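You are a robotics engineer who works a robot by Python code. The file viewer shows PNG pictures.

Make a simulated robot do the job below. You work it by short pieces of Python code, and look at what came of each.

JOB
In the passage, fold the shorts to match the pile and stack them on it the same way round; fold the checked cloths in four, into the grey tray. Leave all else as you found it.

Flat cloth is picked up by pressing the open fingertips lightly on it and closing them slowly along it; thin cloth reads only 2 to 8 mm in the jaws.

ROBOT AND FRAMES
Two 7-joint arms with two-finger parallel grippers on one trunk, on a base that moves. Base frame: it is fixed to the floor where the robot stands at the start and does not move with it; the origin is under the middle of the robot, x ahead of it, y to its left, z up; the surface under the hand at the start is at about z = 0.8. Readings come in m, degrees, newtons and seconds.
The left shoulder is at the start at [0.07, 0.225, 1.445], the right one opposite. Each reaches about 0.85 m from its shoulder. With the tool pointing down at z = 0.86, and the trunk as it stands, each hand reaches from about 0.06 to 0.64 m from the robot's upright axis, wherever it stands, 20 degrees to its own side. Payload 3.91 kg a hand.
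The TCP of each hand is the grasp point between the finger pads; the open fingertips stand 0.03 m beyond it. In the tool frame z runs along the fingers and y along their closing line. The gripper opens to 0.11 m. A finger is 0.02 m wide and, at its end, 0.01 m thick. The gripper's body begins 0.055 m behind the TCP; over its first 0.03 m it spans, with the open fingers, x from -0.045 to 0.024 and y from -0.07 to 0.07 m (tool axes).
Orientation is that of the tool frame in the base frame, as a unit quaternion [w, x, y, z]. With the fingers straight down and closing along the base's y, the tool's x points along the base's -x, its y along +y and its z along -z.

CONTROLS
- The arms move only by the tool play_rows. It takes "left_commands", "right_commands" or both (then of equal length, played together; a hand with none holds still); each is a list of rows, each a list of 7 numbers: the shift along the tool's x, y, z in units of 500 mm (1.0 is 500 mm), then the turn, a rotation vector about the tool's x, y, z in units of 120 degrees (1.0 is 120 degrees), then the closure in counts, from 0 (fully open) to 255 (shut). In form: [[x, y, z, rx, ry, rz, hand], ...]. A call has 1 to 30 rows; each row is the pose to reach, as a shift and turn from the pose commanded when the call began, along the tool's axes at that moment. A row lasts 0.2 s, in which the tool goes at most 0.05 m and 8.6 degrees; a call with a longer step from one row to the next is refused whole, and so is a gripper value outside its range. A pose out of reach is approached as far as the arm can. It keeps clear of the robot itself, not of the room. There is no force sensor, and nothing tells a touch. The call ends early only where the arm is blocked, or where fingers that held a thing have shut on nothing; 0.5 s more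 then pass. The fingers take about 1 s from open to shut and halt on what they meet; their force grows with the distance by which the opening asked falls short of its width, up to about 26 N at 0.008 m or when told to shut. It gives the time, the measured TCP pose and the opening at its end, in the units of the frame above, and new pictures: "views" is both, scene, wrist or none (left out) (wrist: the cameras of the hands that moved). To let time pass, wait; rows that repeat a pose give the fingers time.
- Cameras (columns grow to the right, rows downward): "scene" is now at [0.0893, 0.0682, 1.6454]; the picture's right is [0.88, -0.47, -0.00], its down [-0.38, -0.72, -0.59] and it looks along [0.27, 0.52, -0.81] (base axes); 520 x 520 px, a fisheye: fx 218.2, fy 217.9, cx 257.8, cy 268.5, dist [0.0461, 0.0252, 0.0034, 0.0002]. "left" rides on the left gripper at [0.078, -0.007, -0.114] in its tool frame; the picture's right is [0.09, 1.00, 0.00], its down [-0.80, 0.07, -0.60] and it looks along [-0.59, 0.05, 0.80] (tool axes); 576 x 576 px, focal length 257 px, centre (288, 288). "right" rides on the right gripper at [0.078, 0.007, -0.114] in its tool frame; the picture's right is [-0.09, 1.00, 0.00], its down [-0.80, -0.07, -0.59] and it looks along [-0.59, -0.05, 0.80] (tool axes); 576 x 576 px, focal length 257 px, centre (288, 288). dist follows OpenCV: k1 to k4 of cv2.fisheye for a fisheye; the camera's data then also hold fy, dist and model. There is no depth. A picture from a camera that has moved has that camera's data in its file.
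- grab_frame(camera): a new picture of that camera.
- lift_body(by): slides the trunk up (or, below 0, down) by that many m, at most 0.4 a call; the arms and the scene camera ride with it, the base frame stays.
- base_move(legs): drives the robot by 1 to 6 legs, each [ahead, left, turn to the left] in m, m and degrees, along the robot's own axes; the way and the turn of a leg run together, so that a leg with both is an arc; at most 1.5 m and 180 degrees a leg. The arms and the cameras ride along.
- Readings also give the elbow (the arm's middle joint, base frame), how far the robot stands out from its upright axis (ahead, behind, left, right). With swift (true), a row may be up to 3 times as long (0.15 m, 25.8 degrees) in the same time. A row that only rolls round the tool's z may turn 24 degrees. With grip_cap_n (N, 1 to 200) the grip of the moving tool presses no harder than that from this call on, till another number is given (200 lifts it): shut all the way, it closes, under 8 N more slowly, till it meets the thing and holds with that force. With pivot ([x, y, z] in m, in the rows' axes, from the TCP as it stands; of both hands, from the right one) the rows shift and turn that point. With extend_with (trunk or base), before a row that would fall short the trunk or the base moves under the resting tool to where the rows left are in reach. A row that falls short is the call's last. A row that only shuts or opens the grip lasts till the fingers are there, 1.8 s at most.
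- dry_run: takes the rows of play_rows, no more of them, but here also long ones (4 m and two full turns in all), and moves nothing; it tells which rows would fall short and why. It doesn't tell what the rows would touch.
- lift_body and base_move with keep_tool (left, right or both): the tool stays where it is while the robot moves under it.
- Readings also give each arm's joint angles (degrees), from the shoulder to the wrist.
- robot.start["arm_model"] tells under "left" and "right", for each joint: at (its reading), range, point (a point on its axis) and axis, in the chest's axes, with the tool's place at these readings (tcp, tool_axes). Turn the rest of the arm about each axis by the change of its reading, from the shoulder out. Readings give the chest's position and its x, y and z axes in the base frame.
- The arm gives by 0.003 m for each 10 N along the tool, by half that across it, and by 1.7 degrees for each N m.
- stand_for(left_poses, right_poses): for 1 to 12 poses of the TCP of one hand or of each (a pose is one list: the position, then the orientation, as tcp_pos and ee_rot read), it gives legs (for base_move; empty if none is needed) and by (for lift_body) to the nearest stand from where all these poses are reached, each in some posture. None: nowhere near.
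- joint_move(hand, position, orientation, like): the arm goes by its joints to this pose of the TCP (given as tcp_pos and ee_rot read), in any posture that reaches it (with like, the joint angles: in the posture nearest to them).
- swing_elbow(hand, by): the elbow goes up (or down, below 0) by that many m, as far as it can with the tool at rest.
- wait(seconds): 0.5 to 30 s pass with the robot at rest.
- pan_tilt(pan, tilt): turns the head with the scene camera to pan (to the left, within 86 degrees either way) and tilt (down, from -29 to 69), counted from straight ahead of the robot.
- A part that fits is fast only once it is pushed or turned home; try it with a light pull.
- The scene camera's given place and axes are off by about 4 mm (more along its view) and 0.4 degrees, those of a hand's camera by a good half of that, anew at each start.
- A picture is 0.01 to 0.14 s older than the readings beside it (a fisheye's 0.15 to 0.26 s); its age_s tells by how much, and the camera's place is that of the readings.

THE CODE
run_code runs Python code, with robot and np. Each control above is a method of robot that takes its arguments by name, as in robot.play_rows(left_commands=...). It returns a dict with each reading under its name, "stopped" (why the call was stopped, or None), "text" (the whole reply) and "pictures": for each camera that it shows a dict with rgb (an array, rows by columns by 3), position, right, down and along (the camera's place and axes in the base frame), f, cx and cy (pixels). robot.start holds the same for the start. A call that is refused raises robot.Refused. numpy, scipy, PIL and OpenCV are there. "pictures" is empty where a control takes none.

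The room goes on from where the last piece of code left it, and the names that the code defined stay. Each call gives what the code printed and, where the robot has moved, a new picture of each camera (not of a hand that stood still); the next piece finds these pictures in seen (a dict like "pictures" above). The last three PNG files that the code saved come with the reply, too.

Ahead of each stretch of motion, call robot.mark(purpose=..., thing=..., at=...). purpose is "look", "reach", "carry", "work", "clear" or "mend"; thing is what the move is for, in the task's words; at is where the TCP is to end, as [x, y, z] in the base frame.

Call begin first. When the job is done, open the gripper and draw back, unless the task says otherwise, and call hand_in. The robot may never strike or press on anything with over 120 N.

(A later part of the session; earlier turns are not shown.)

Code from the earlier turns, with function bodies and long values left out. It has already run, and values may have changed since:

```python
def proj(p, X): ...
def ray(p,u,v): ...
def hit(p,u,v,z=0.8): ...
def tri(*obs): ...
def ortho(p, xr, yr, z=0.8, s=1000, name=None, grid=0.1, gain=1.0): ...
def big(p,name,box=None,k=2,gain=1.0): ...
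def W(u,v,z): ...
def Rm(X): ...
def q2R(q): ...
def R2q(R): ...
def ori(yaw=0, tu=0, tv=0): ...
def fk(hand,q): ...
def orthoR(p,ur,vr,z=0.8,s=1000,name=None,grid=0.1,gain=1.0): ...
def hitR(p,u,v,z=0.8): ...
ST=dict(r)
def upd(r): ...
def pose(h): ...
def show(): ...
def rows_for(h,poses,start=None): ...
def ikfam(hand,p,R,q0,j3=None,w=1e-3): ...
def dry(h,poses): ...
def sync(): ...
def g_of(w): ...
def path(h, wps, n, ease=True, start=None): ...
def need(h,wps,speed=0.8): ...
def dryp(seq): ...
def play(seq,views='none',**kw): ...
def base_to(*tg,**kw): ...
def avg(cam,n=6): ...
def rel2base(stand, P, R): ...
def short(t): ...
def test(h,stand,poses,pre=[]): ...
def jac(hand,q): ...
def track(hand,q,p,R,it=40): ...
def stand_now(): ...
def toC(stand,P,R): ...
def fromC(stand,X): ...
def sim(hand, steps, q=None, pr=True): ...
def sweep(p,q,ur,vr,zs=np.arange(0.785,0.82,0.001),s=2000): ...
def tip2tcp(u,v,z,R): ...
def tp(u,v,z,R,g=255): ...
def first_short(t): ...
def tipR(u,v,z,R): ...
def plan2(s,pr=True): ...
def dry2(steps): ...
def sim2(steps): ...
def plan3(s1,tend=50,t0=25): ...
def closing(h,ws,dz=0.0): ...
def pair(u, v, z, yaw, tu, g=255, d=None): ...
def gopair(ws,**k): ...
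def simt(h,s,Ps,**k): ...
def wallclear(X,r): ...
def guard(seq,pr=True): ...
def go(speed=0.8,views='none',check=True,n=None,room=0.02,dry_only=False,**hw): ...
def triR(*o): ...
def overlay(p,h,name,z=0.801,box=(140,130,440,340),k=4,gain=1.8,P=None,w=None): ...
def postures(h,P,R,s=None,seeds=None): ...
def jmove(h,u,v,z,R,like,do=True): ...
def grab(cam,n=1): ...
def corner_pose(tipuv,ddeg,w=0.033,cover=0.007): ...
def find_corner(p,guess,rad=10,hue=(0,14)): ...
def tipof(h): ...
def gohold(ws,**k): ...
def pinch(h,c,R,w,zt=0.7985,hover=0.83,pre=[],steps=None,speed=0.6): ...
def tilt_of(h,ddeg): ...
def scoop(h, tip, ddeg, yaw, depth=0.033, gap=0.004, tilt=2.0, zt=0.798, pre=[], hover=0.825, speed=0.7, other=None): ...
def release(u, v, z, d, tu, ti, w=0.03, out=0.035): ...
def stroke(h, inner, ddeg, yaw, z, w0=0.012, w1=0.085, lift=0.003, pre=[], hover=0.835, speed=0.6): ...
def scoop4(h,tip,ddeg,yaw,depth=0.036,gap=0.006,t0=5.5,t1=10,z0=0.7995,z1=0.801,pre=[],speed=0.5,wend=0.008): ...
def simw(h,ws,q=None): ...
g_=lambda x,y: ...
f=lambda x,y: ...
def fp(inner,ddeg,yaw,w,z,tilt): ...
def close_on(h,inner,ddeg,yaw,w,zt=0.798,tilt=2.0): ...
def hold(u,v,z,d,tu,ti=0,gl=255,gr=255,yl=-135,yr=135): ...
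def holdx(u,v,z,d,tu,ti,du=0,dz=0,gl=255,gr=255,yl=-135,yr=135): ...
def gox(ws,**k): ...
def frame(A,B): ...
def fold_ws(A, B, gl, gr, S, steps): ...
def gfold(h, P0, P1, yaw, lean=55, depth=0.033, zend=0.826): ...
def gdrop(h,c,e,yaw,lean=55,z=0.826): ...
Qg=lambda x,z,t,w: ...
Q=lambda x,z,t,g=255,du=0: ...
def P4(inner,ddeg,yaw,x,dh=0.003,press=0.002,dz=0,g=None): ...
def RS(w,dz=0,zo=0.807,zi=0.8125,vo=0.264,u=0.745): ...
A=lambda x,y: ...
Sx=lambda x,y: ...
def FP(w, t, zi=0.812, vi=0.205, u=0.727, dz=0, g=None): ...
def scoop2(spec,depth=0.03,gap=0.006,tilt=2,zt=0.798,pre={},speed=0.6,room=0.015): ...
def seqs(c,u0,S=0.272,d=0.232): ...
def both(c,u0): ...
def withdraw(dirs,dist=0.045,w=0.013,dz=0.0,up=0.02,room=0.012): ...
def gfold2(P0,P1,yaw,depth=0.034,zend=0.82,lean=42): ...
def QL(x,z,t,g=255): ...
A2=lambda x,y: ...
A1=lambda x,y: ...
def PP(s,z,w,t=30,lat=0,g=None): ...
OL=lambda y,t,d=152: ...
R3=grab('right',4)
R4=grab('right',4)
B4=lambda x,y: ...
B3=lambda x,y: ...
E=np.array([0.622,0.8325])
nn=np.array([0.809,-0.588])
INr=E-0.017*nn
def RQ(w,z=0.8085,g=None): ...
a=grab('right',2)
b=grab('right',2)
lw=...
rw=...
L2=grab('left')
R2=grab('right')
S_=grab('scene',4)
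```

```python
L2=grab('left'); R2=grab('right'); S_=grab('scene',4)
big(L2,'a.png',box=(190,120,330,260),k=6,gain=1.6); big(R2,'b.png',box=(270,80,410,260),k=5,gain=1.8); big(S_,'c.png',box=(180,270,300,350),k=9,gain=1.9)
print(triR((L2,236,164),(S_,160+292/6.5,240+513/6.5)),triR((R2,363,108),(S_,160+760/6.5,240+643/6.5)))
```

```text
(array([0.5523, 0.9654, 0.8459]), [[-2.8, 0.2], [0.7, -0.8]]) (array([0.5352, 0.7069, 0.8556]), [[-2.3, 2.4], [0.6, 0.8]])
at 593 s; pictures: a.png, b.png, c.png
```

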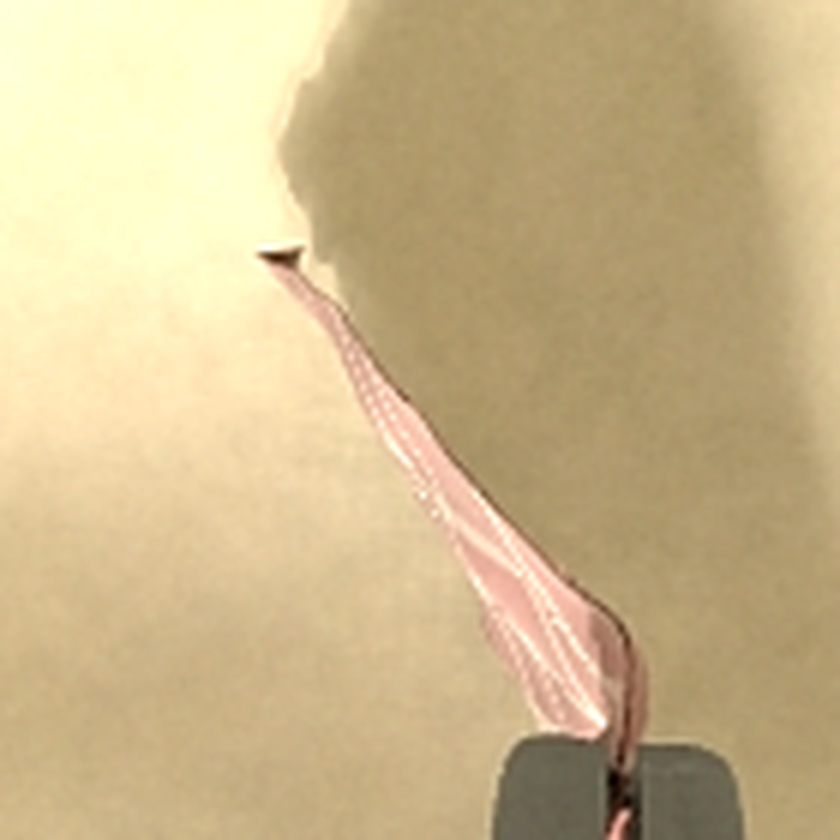

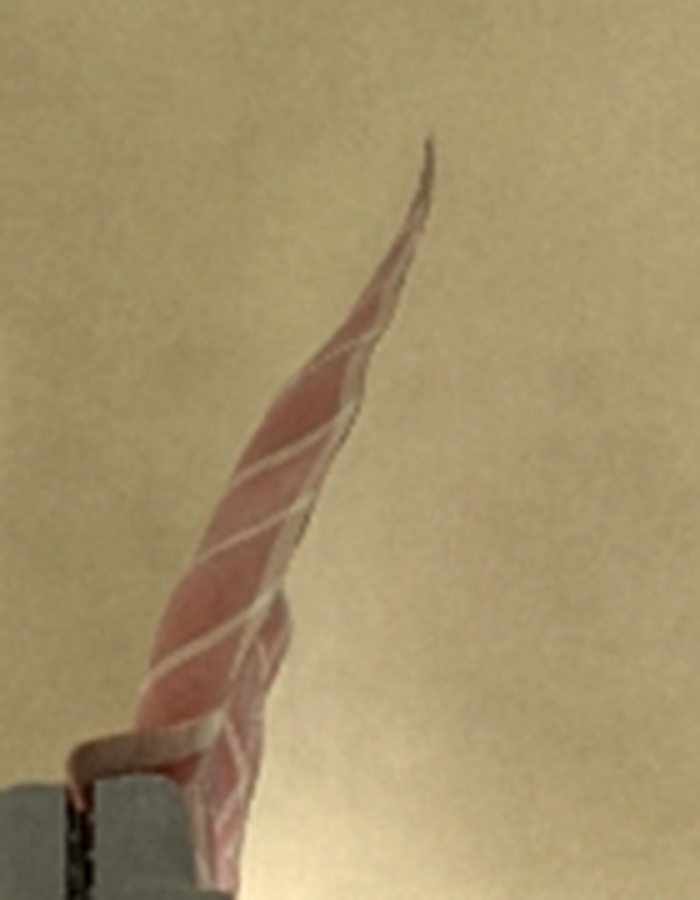

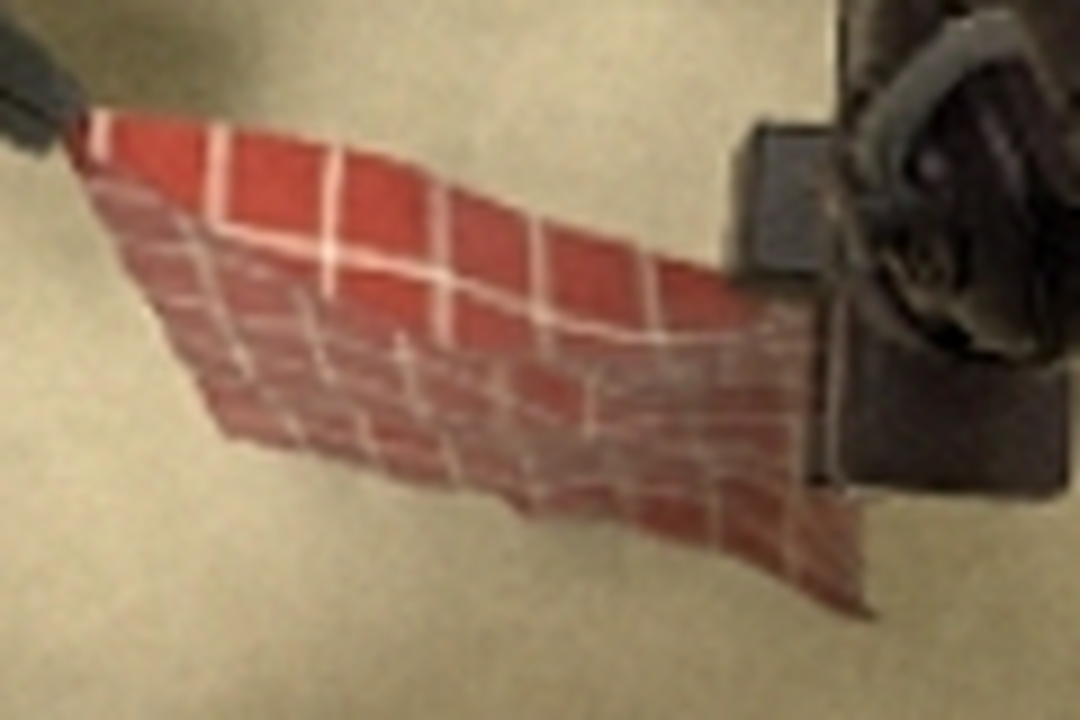

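```python
c=0.85; d=0.243
robot.mark(purpose='work',thing='red checked cloth',at=list(W(0.725,c+0.125,0.945)))
ws=[(x,c,z-0.007,d,16,10,0.0,0.007,255,255,-120,100) for x,z in((0.567,1.072),(0.617,1.045),(0.677,0.986),(0.735,0.916))]
gox(ws,speed=0.5,room=0.01)
print(ST['left_opening'],ST['right_opening']); L2=grab('left',2); R2=grab('right',2); S_=grab('scene',6)
orthoR(L2,(0.5,0.85),(0.66,1.04),z=0.801,s=2500,name='a.png',gain=1.6,grid=0.05); orthoR(R2,(0.5,0.85),(0.66,1.04),z=0.801,s=2500,name='b.png',gain=1.7,grid=0.05); orthoR(S_,(0.5,0.85),(0.66,1.04),z=0.801,s=2500,name='c.png',gain=1.9,grid=0.05)
```

```text
0.0015 0.0016
at 597 s; pictures: scene, right, left, a.png, b.png, c.png
```

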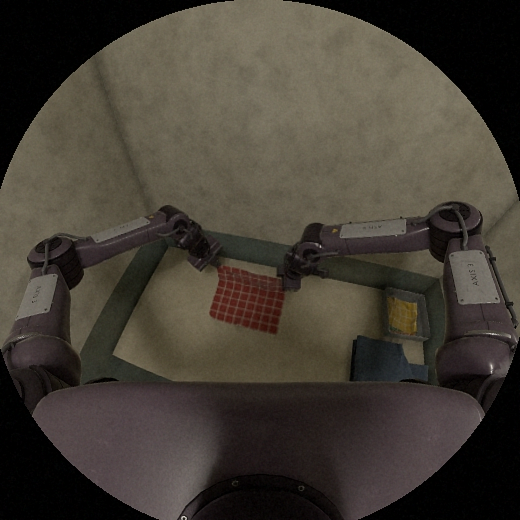

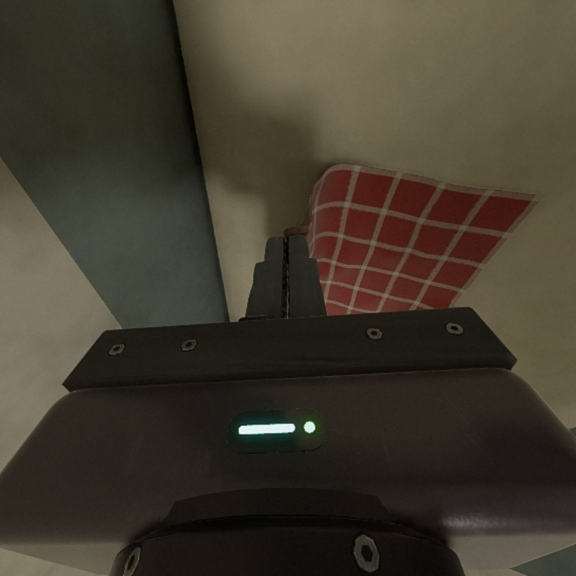

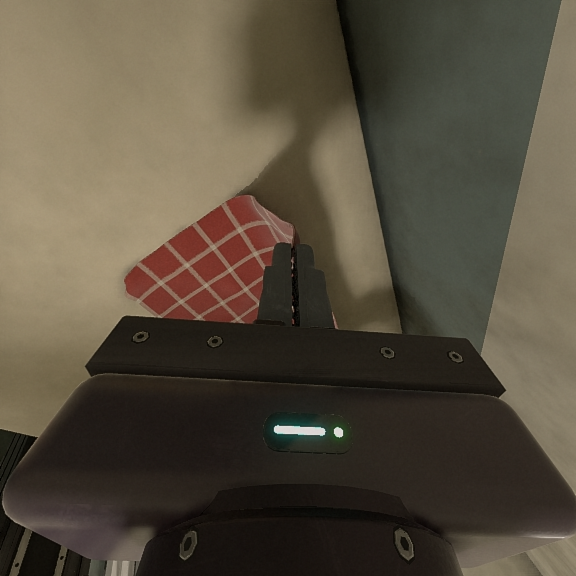

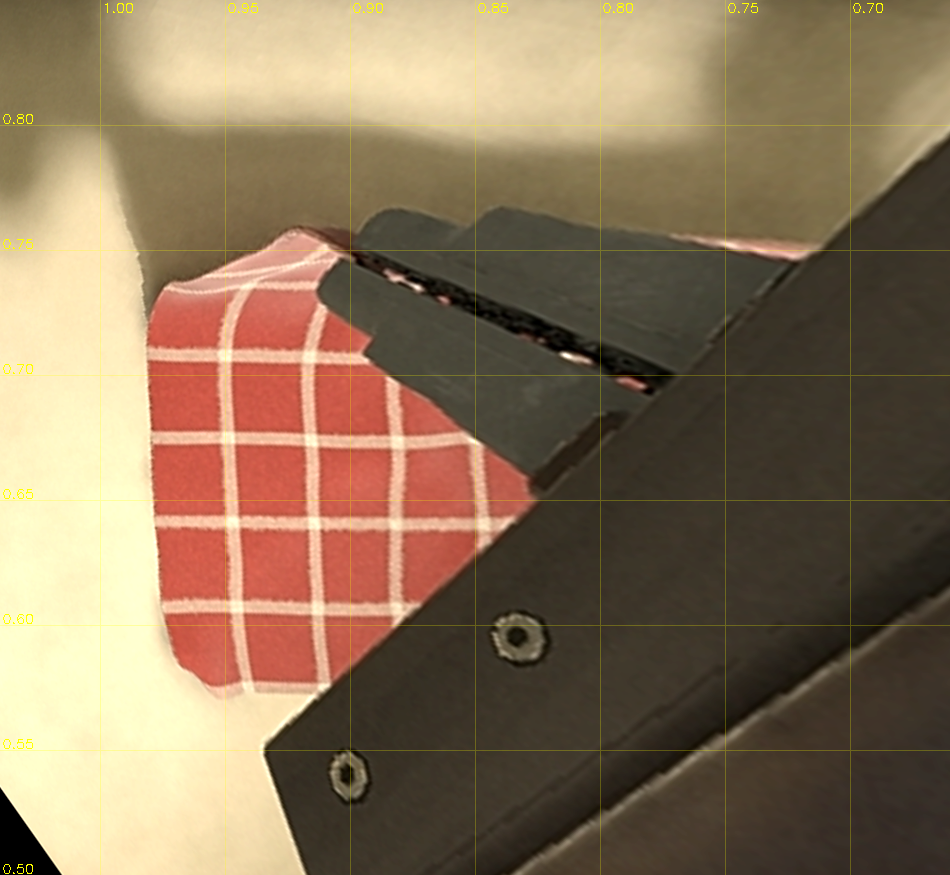

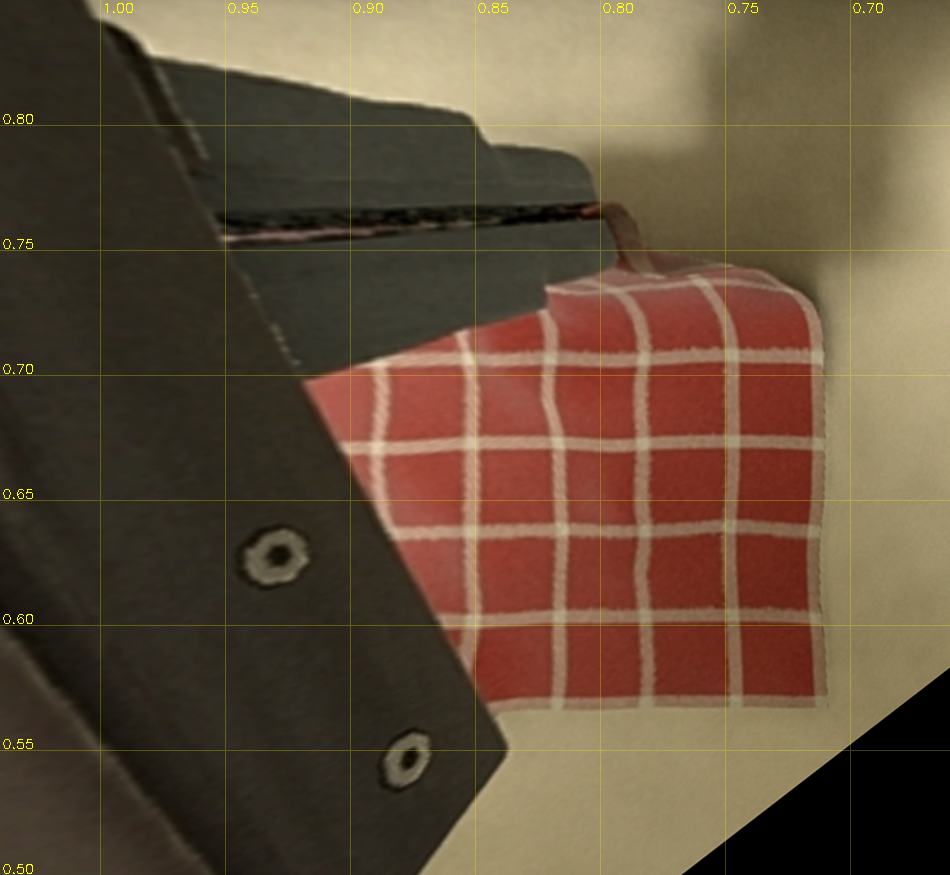

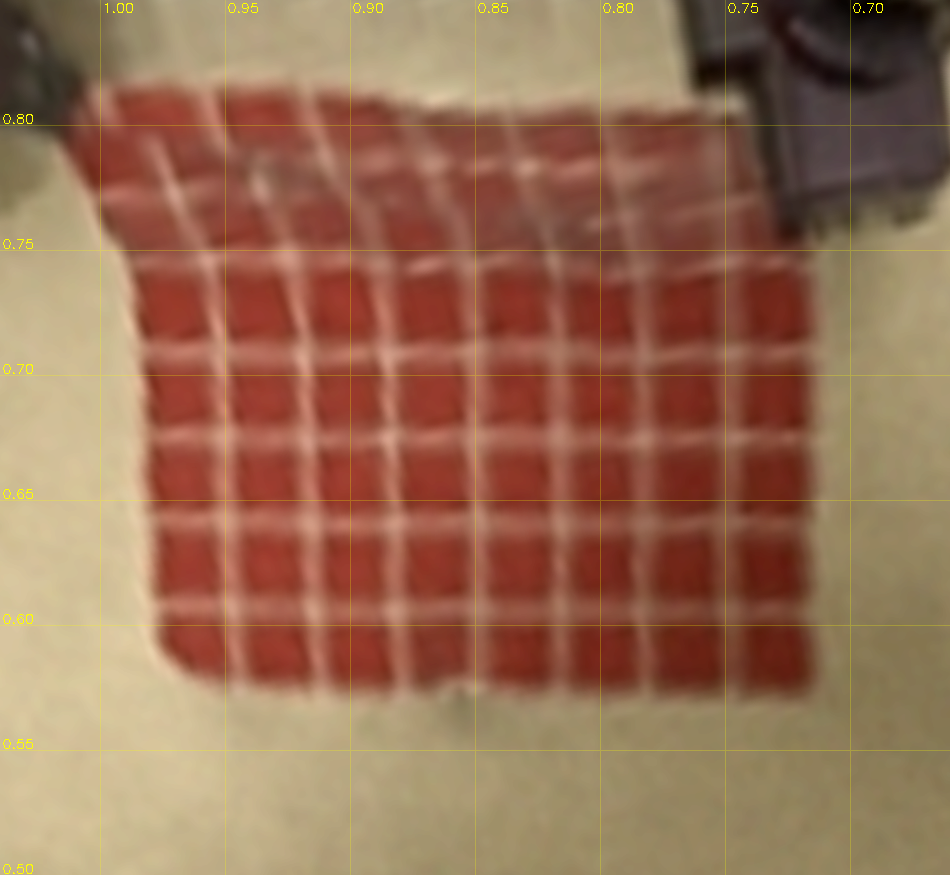

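```python
steps=[(0.125,0.915,30,12,12),(0.07,0.895,32,18,8),(0.025,0.852,32,26,3),(-0.005,0.818,32,30,0)]
Lw,_=fold_ws((0.571,0.977),(0.567,0.710),(0.010,0.011),(0.016,0.012),0.272,steps)
_,Rw=fold_ws((0.571,0.977),(0.567,0.710),(0.010,0.011),(0.016,0.012),0.272,[(x,z,tu,ti,yo) for (x,z,_,_,_),tu,ti,yo in zip(steps,(28,33,37,40),(10,12,15,18),(35,35,35,35))])
go(left=Lw,right=Rw,dry_only=True)
robot.mark(purpose='work',thing='red checked cloth',at=list(W(0.56,0.98,0.84)))
go(left=Lw,right=Rw,speed=0.5,room=0.01)
show(); L2=grab('left',2); R2=grab('right',2); S_=grab('scene',6)
big(L2,'a.png',box=(150,30,576,340),k=2.4,gain=1.6); big(R2,'b.png',box=(0,30,426,340),k=2.4,gain=1.8); orthoR(S_,(0.5,0.8),(0.66,1.04),z=0.803,s=2500,name='c.png',gain=1.9,grid=0.05)
```

```text
left least wall room 0.037 elbow row 5 end q [  54   61 -112   95    1    4  -38]
   right least wall room 0.095 hand row 0 end q [  65   22 -144  106   25  -68   32]
every row is in reach
left room [0.5608 0.98   0.8385] z [ 0.5  -0.47 -0.72] x [0.71 0.71 0.03] open 0.0015 elbow [0.27 1.2  1.25] [54.1, 61.5, -112.6, 96.0, 1.1, 3.2, -38.3]
right room [0.5591 0.7134 0.8384] z [ 0.63  0.28 -0.72] x [ 0.23 -0.96 -0.18] open 0.0016 elbow [0.59 0.46 1.23] [67.8, 19.4, -146.8, 105.8, 21.2, -69.3, 39.1]
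base [0.199 0.692] 13.8 chest z 1.3542 out [0.46, 0.26, 0.55, 0.39] stopped None t 600.8
at 601 s; pictures: scene, right, left, a.png, b.png, c.png
```

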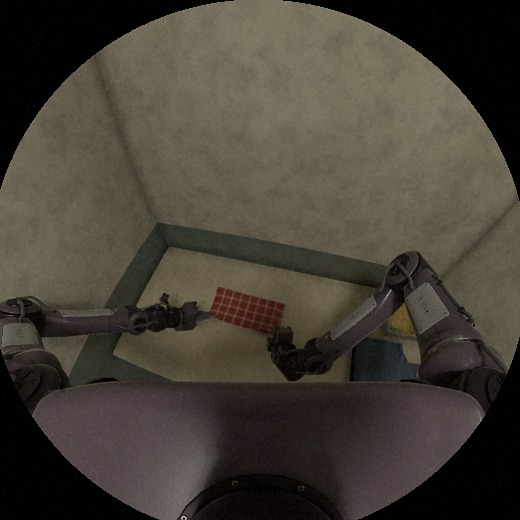

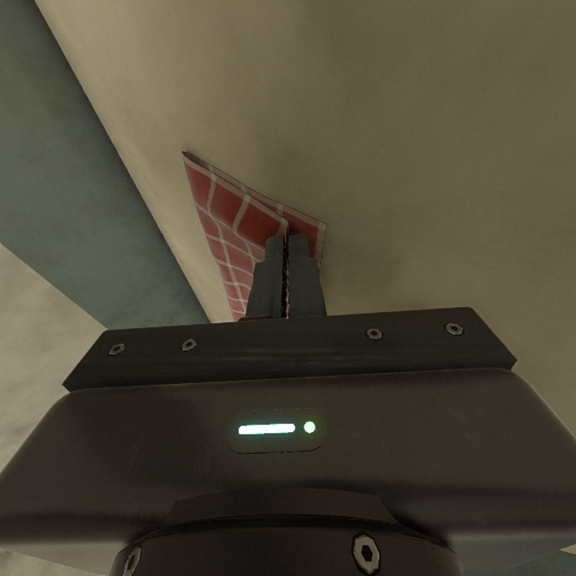

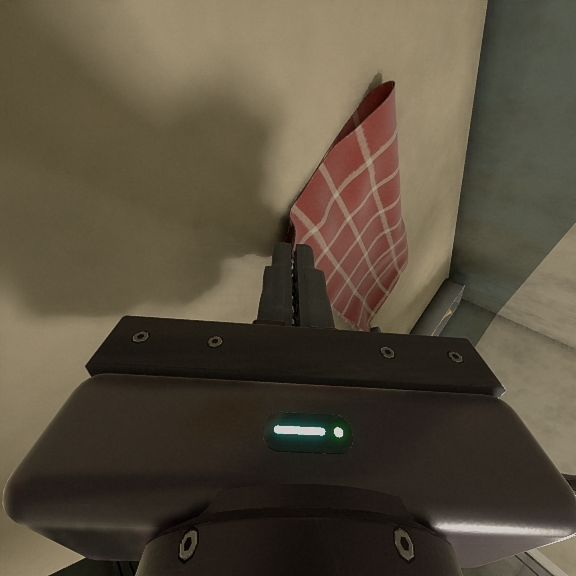

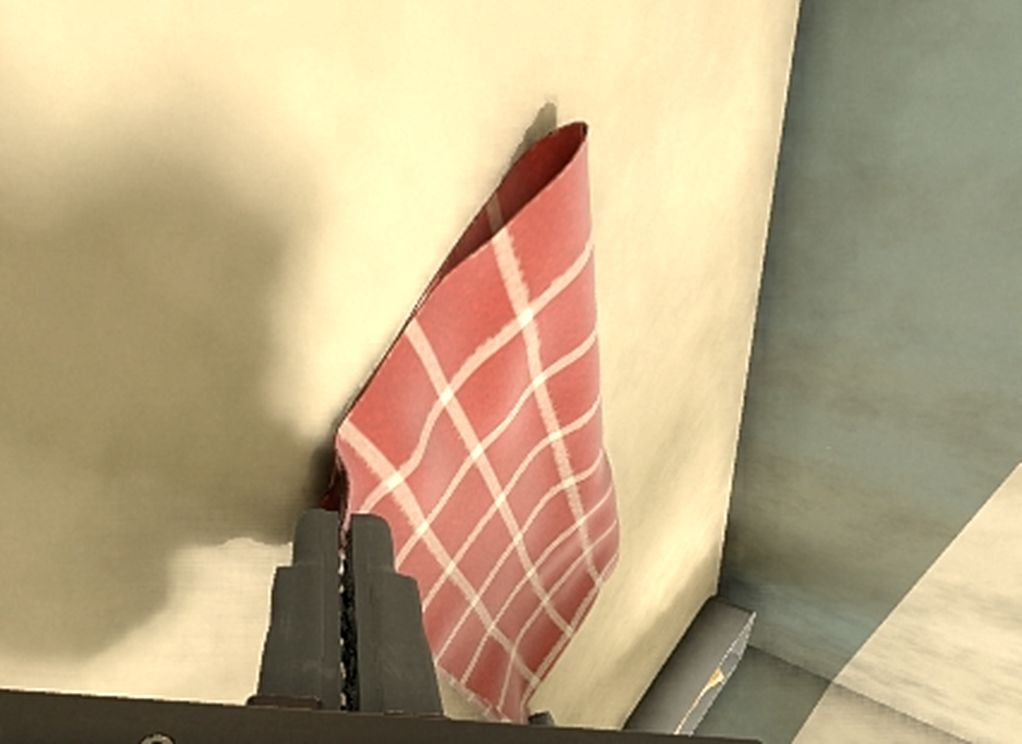

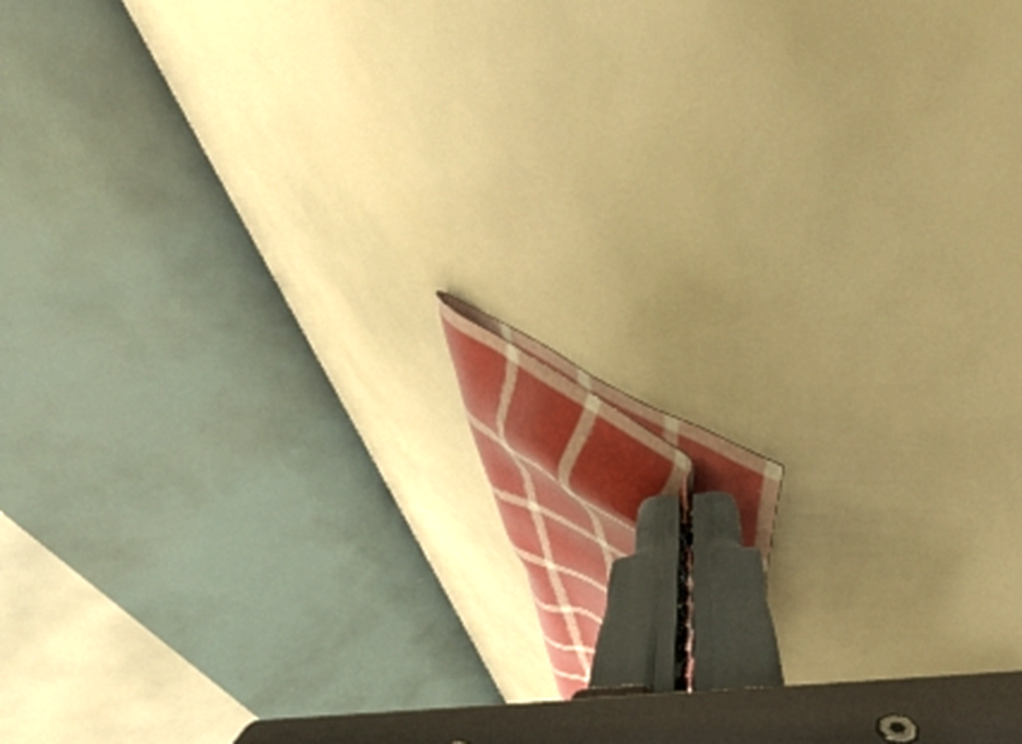

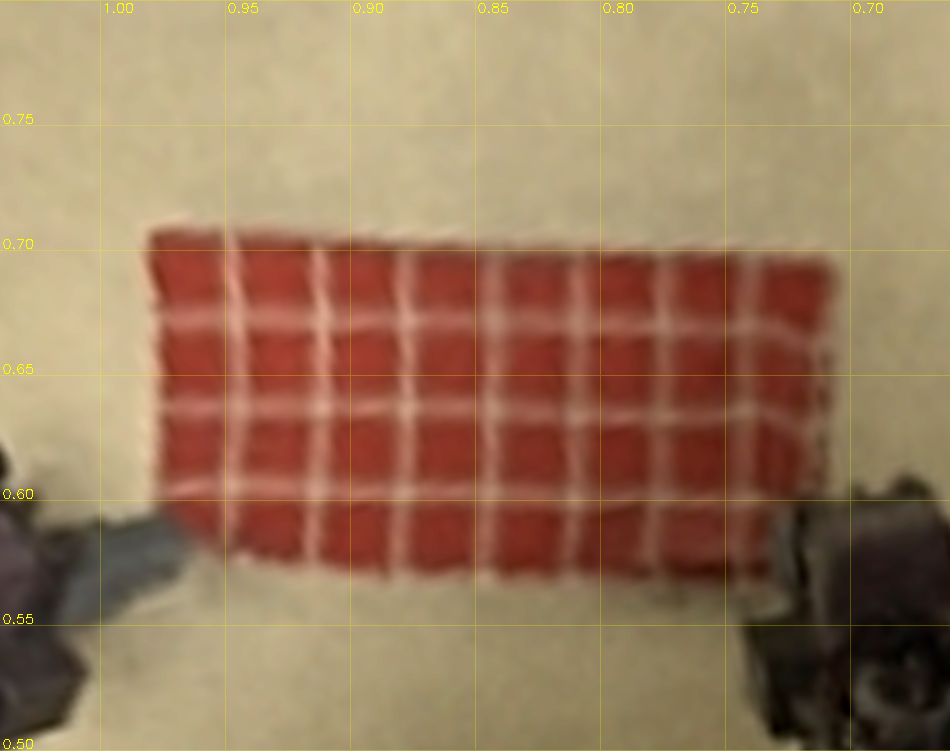

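```python
robot.mark(purpose='clear',thing='red checked cloth',at=list(W(0.53,1.01,0.86)))
withdraw({'left':142,'right':222},dz=-0.003,w=0.016,dist=0.035)
R2=grab('right',2); big(R2,'b.png',box=(0,30,426,340),k=2.4,gain=1.8); L2=grab('left',2); big(L2,'c.png',box=(150,30,576,340),k=2.4,gain=1.6)
robot.mark(purpose='reach',thing='red checked cloth',at=list(W(0.633,0.722,0.89)))
lw=[tp(0.565,0.98,0.885,ori(-148,20,-20),g_of(0.025)),tp(0.61,0.85,0.89,ori(-168,6,-8),g_of(0.036)),tp(0.633,0.722,0.858,ori(-180,0,3),g_of(0.04))]
rw=[tp(0.56,0.63,0.885,ori(122,26,14),g_of(0.025)),tp(0.59,0.53,0.93,ori(150,10,9),g_of(0.036)),tp(0.61,0.475,0.95,ori(176,3,6),g_of(0.036))]
go(left=lw,right=rw,speed=0.8,room=0.012)
show(); L2=grab('left',3); orthoR(L2,(0.52,0.76),(0.66,1.02),z=0.803,s=3000,name='a.png',gain=1.6,grid=0.05)
```

```text
every row is in reach 0.026
left room [0.633  0.7204 0.8879] z [-0.    0.05 -1.  ] x [ 1.  0. -0.] open 0.0395 elbow [0.5  0.94 1.27] [74.9, -7.4, -111.6, 65.5, -68.5, -7.2, -28.6]
right room [0.6088 0.4705 0.9786] z [ 0.05  0.11 -0.99] x [ 1.   -0.08  0.04] open 0.0353 elbow [0.45 0.22 1.34] [78.1, 82.4, -102.3, 124.0, -63.6, -13.2, -34.4]
base [0.199 0.692] 13.8 chest z 1.3548 out [0.53, 0.26, 0.28, 0.59] stopped None t 608.0
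at 608 s; pictures: scene, right, left, b.png, c.png, a.png
```

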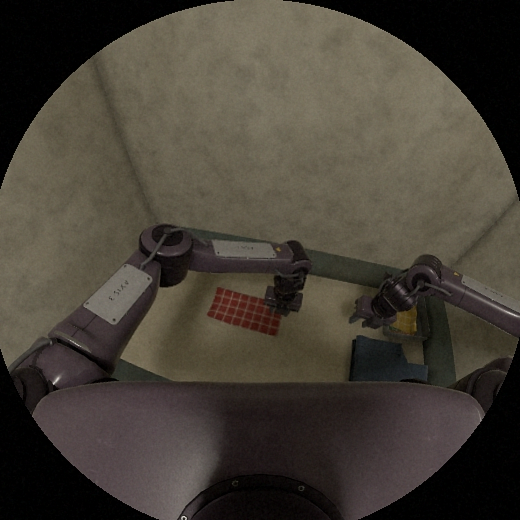

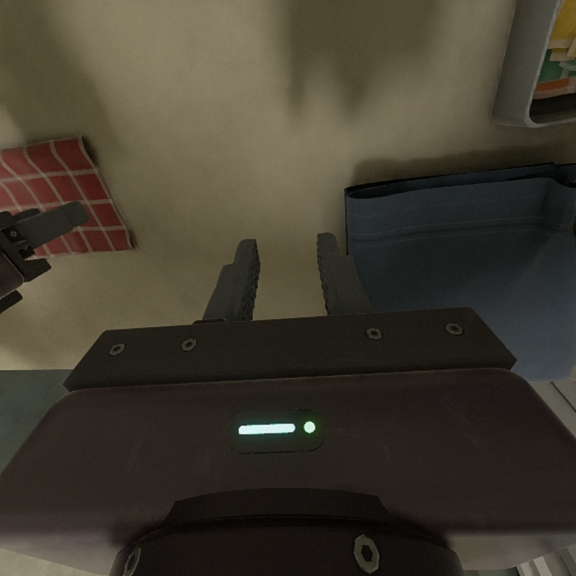

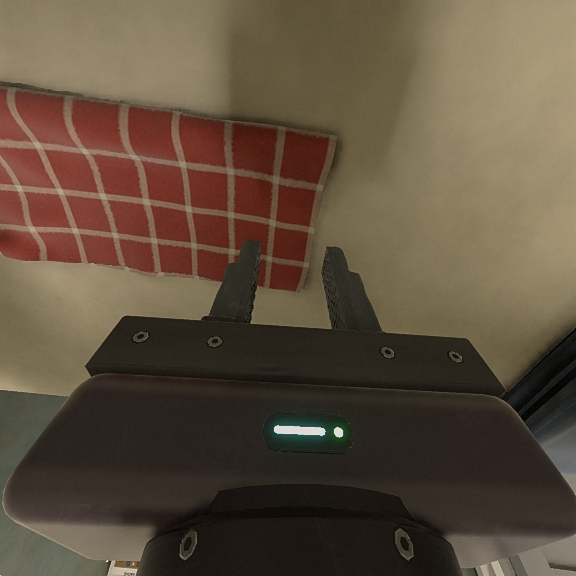

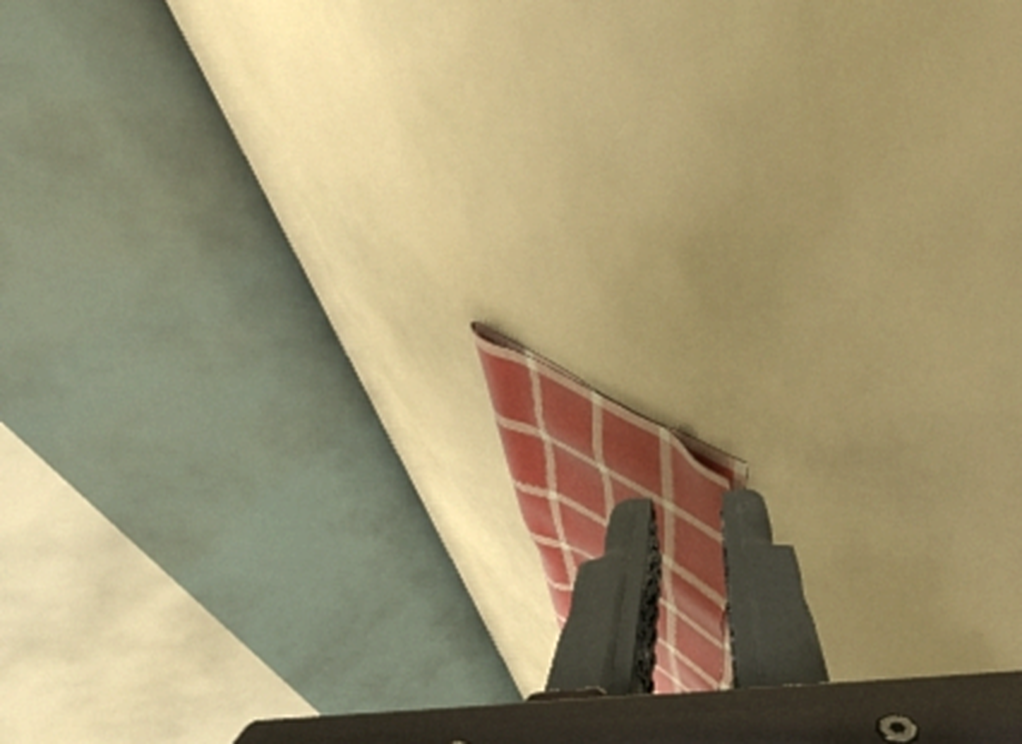

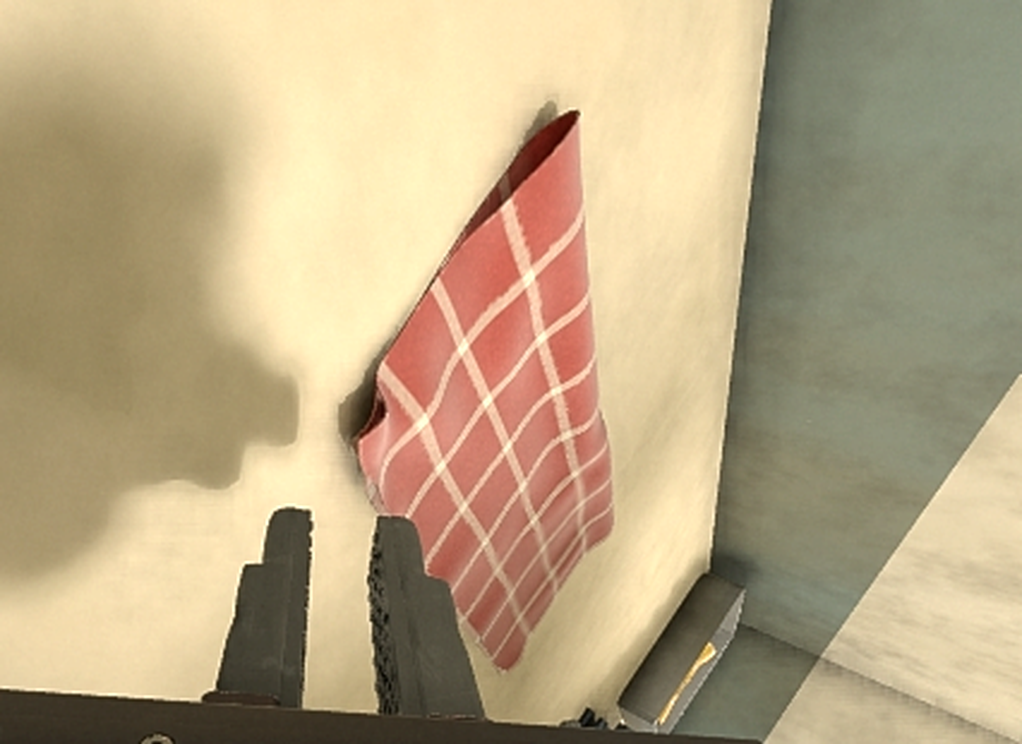

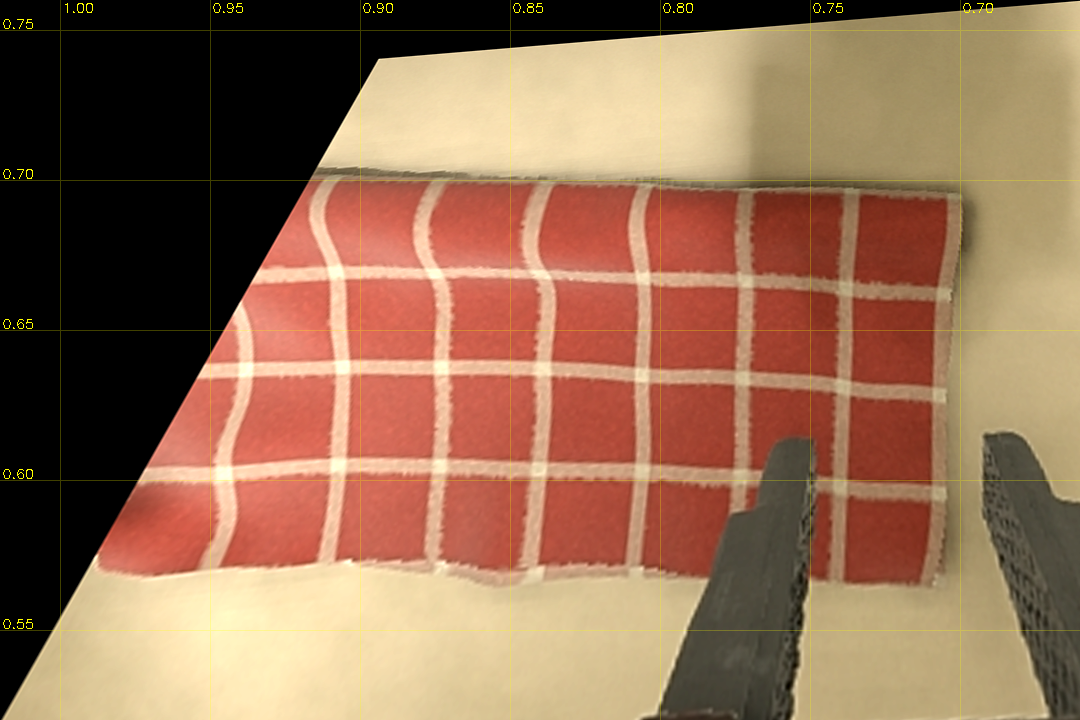

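```python
robot.mark(purpose='reach',thing='red checked cloth',at=list(W(0.632,0.739,0.83)))
scoop('left',(0.631,0.705),88.5,-181.5,depth=0.036,gap=0.006,tilt=3.2)
```

```text
touch [0.6316 0.7198 0.8014] tilt 2.87 open 0.0419
opening 0.0084 [0.6328 0.7367 0.801 ]
at 612 s; pictures: scene, left, a.png
```

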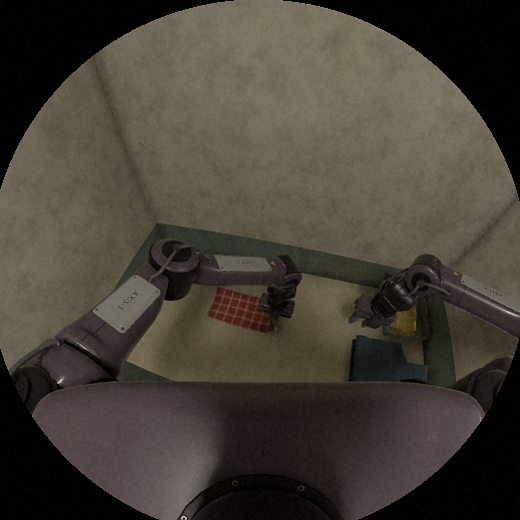

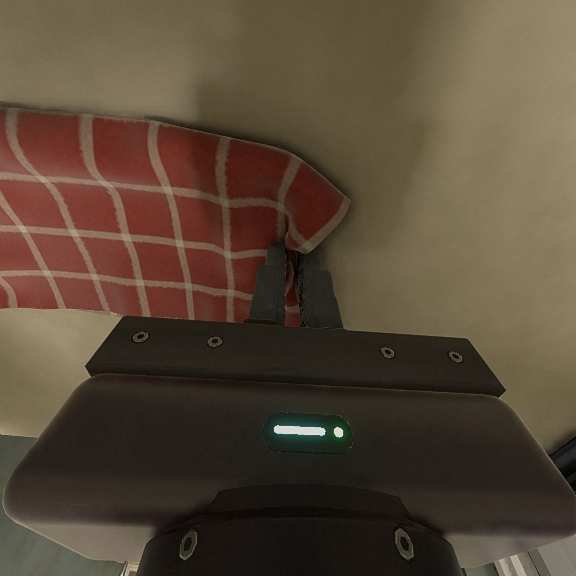

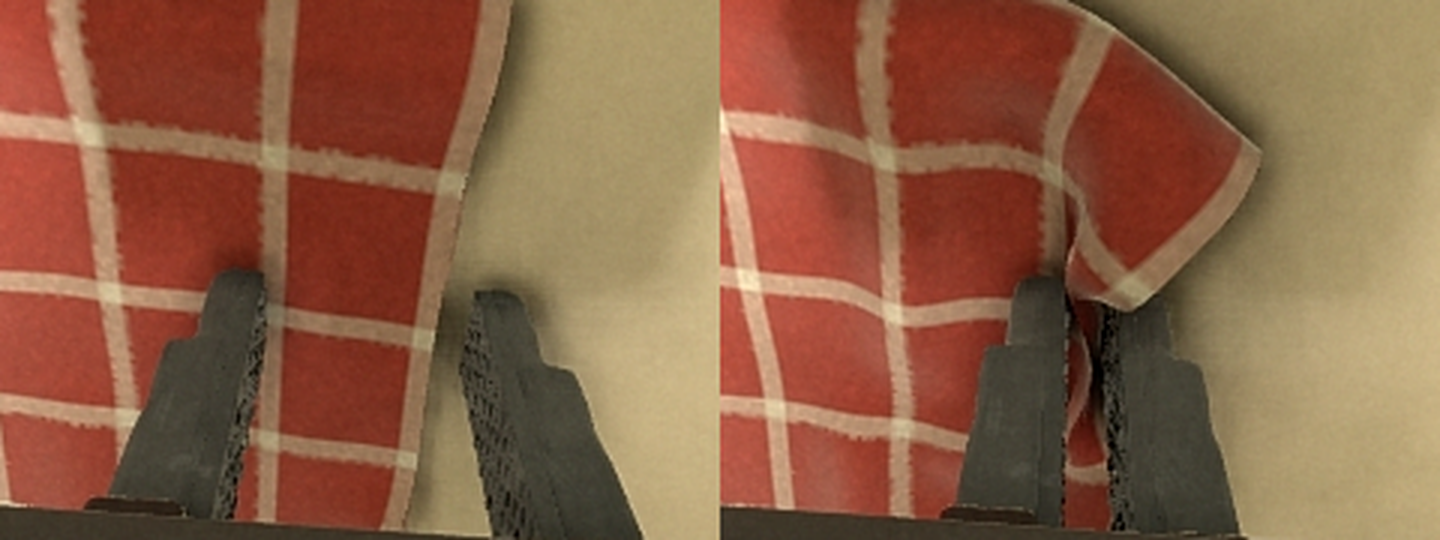

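```python
P0=np.array([0.631,0.706]); P1=np.array([0.638,0.977]); e=(P1-P0)/np.linalg.norm(P1-P0)
wp=gfold2(P0,P1,-181.5,depth=0.034)
robot.mark(purpose='work',thing='red checked cloth',at=list(W(0.638,0.965,0.842)))
go(left=wp[:1],speed=0.3,room=0.012)
print(ST['left_opening']); a=grab('left',3); big(a,'a.png',box=(170,110,410,330),k=4.5,gain=1.9)
r=grab('right',3); big(r,'b.png',box=(0,110,200,290),k=5,gain=2.2)
```

```text
0.0031
at 613 s; pictures: scene, left, a.png, b.png
```

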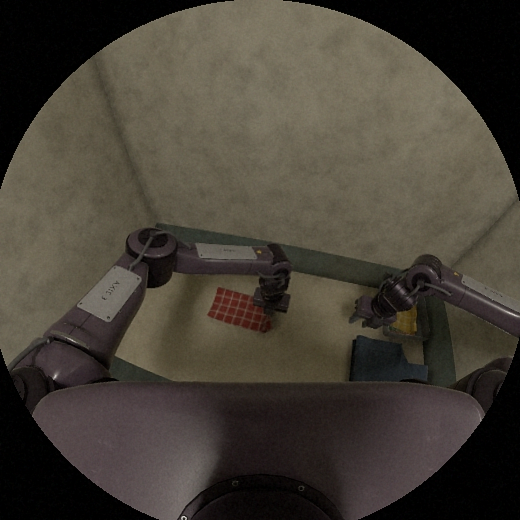

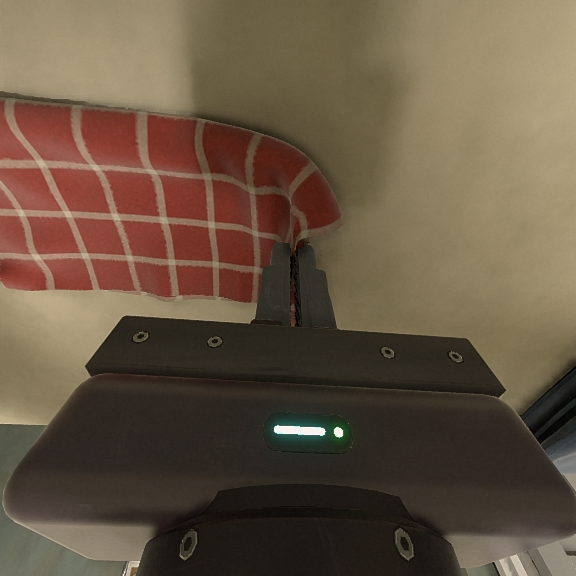

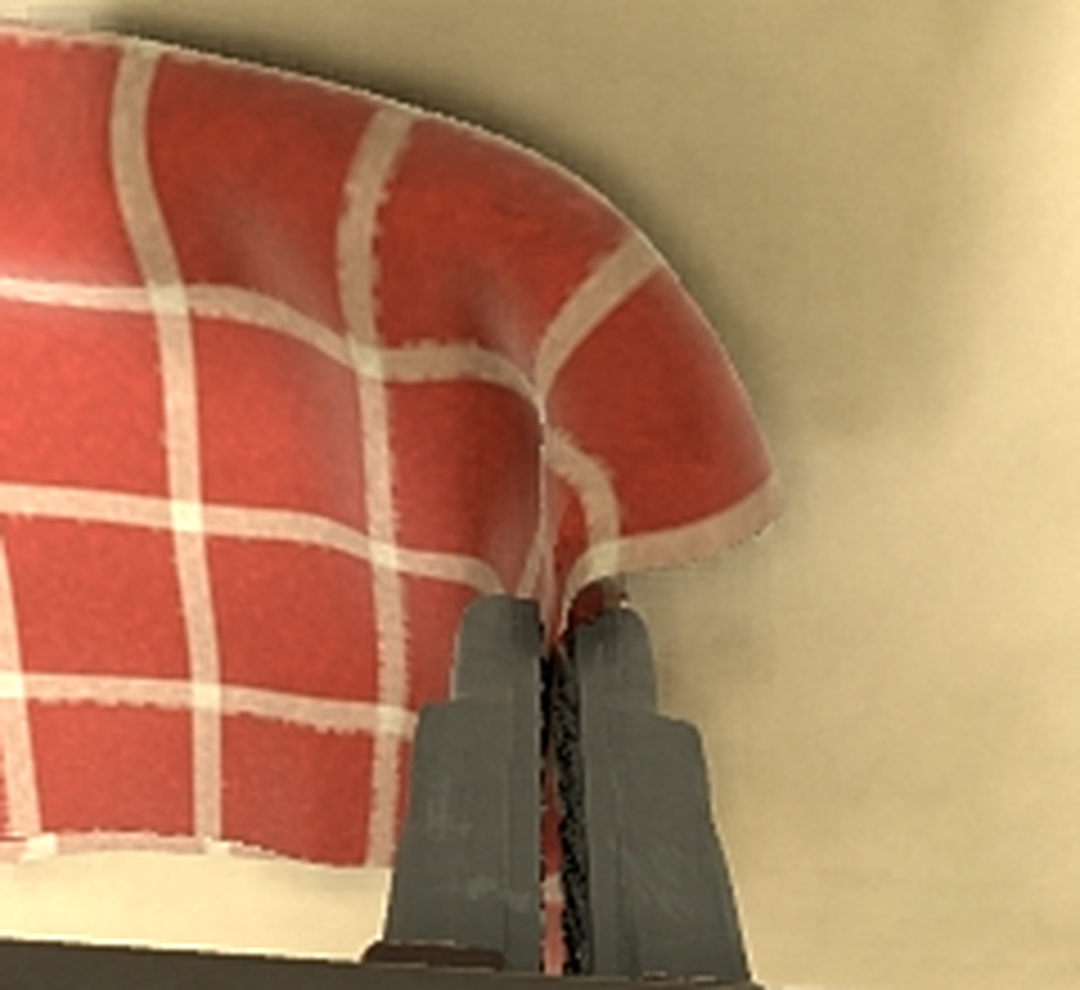

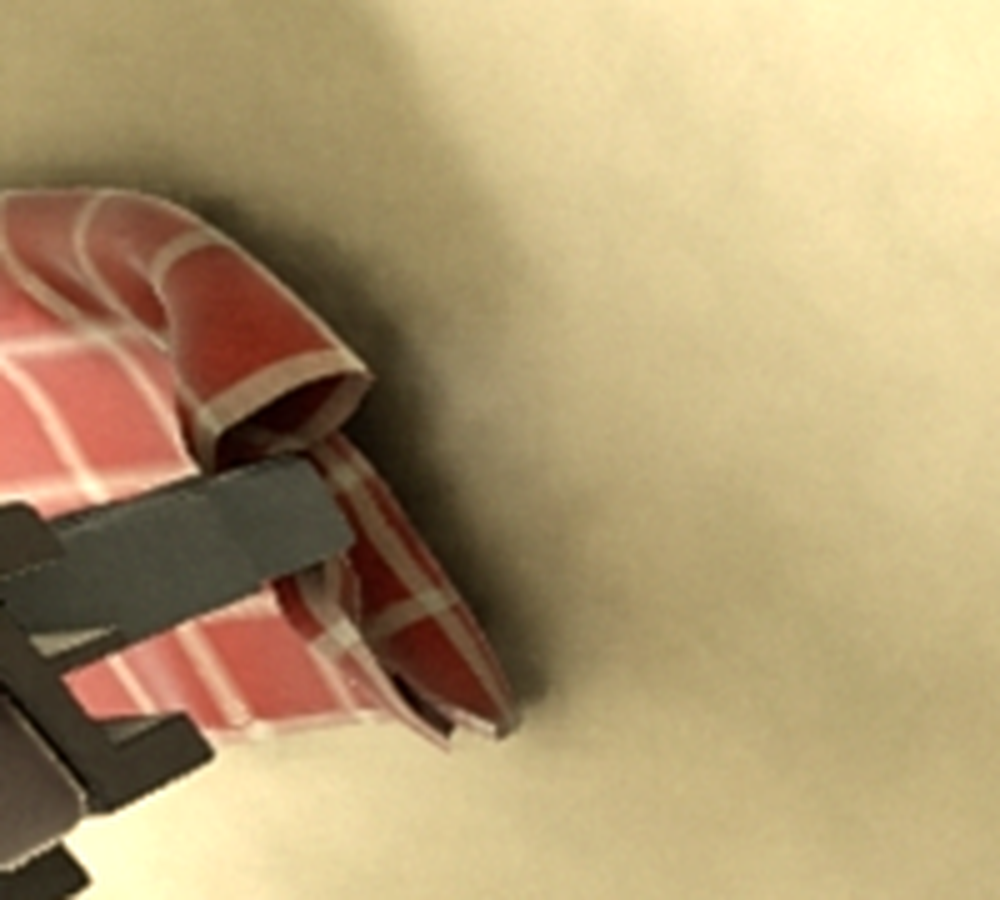

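```python
robot.mark(purpose='work',thing='red checked cloth',at=list(W(0.638,0.965,0.842)))
go(left=wp[1:],speed=0.5,room=0.012)
print(ST['left_opening']); L2=grab('left',3); big(L2,'b.png',box=(120,30,520,340),k=2.6,gain=1.7)
S_=grab('scene',6); orthoR(S_,(0.53,0.75),(0.80,1.02),z=0.806,s=4000,name='c.png',gain=1.9,grid=0.05)
```

```text
0.0024
at 617 s; pictures: scene, left, b.png, c.png
```

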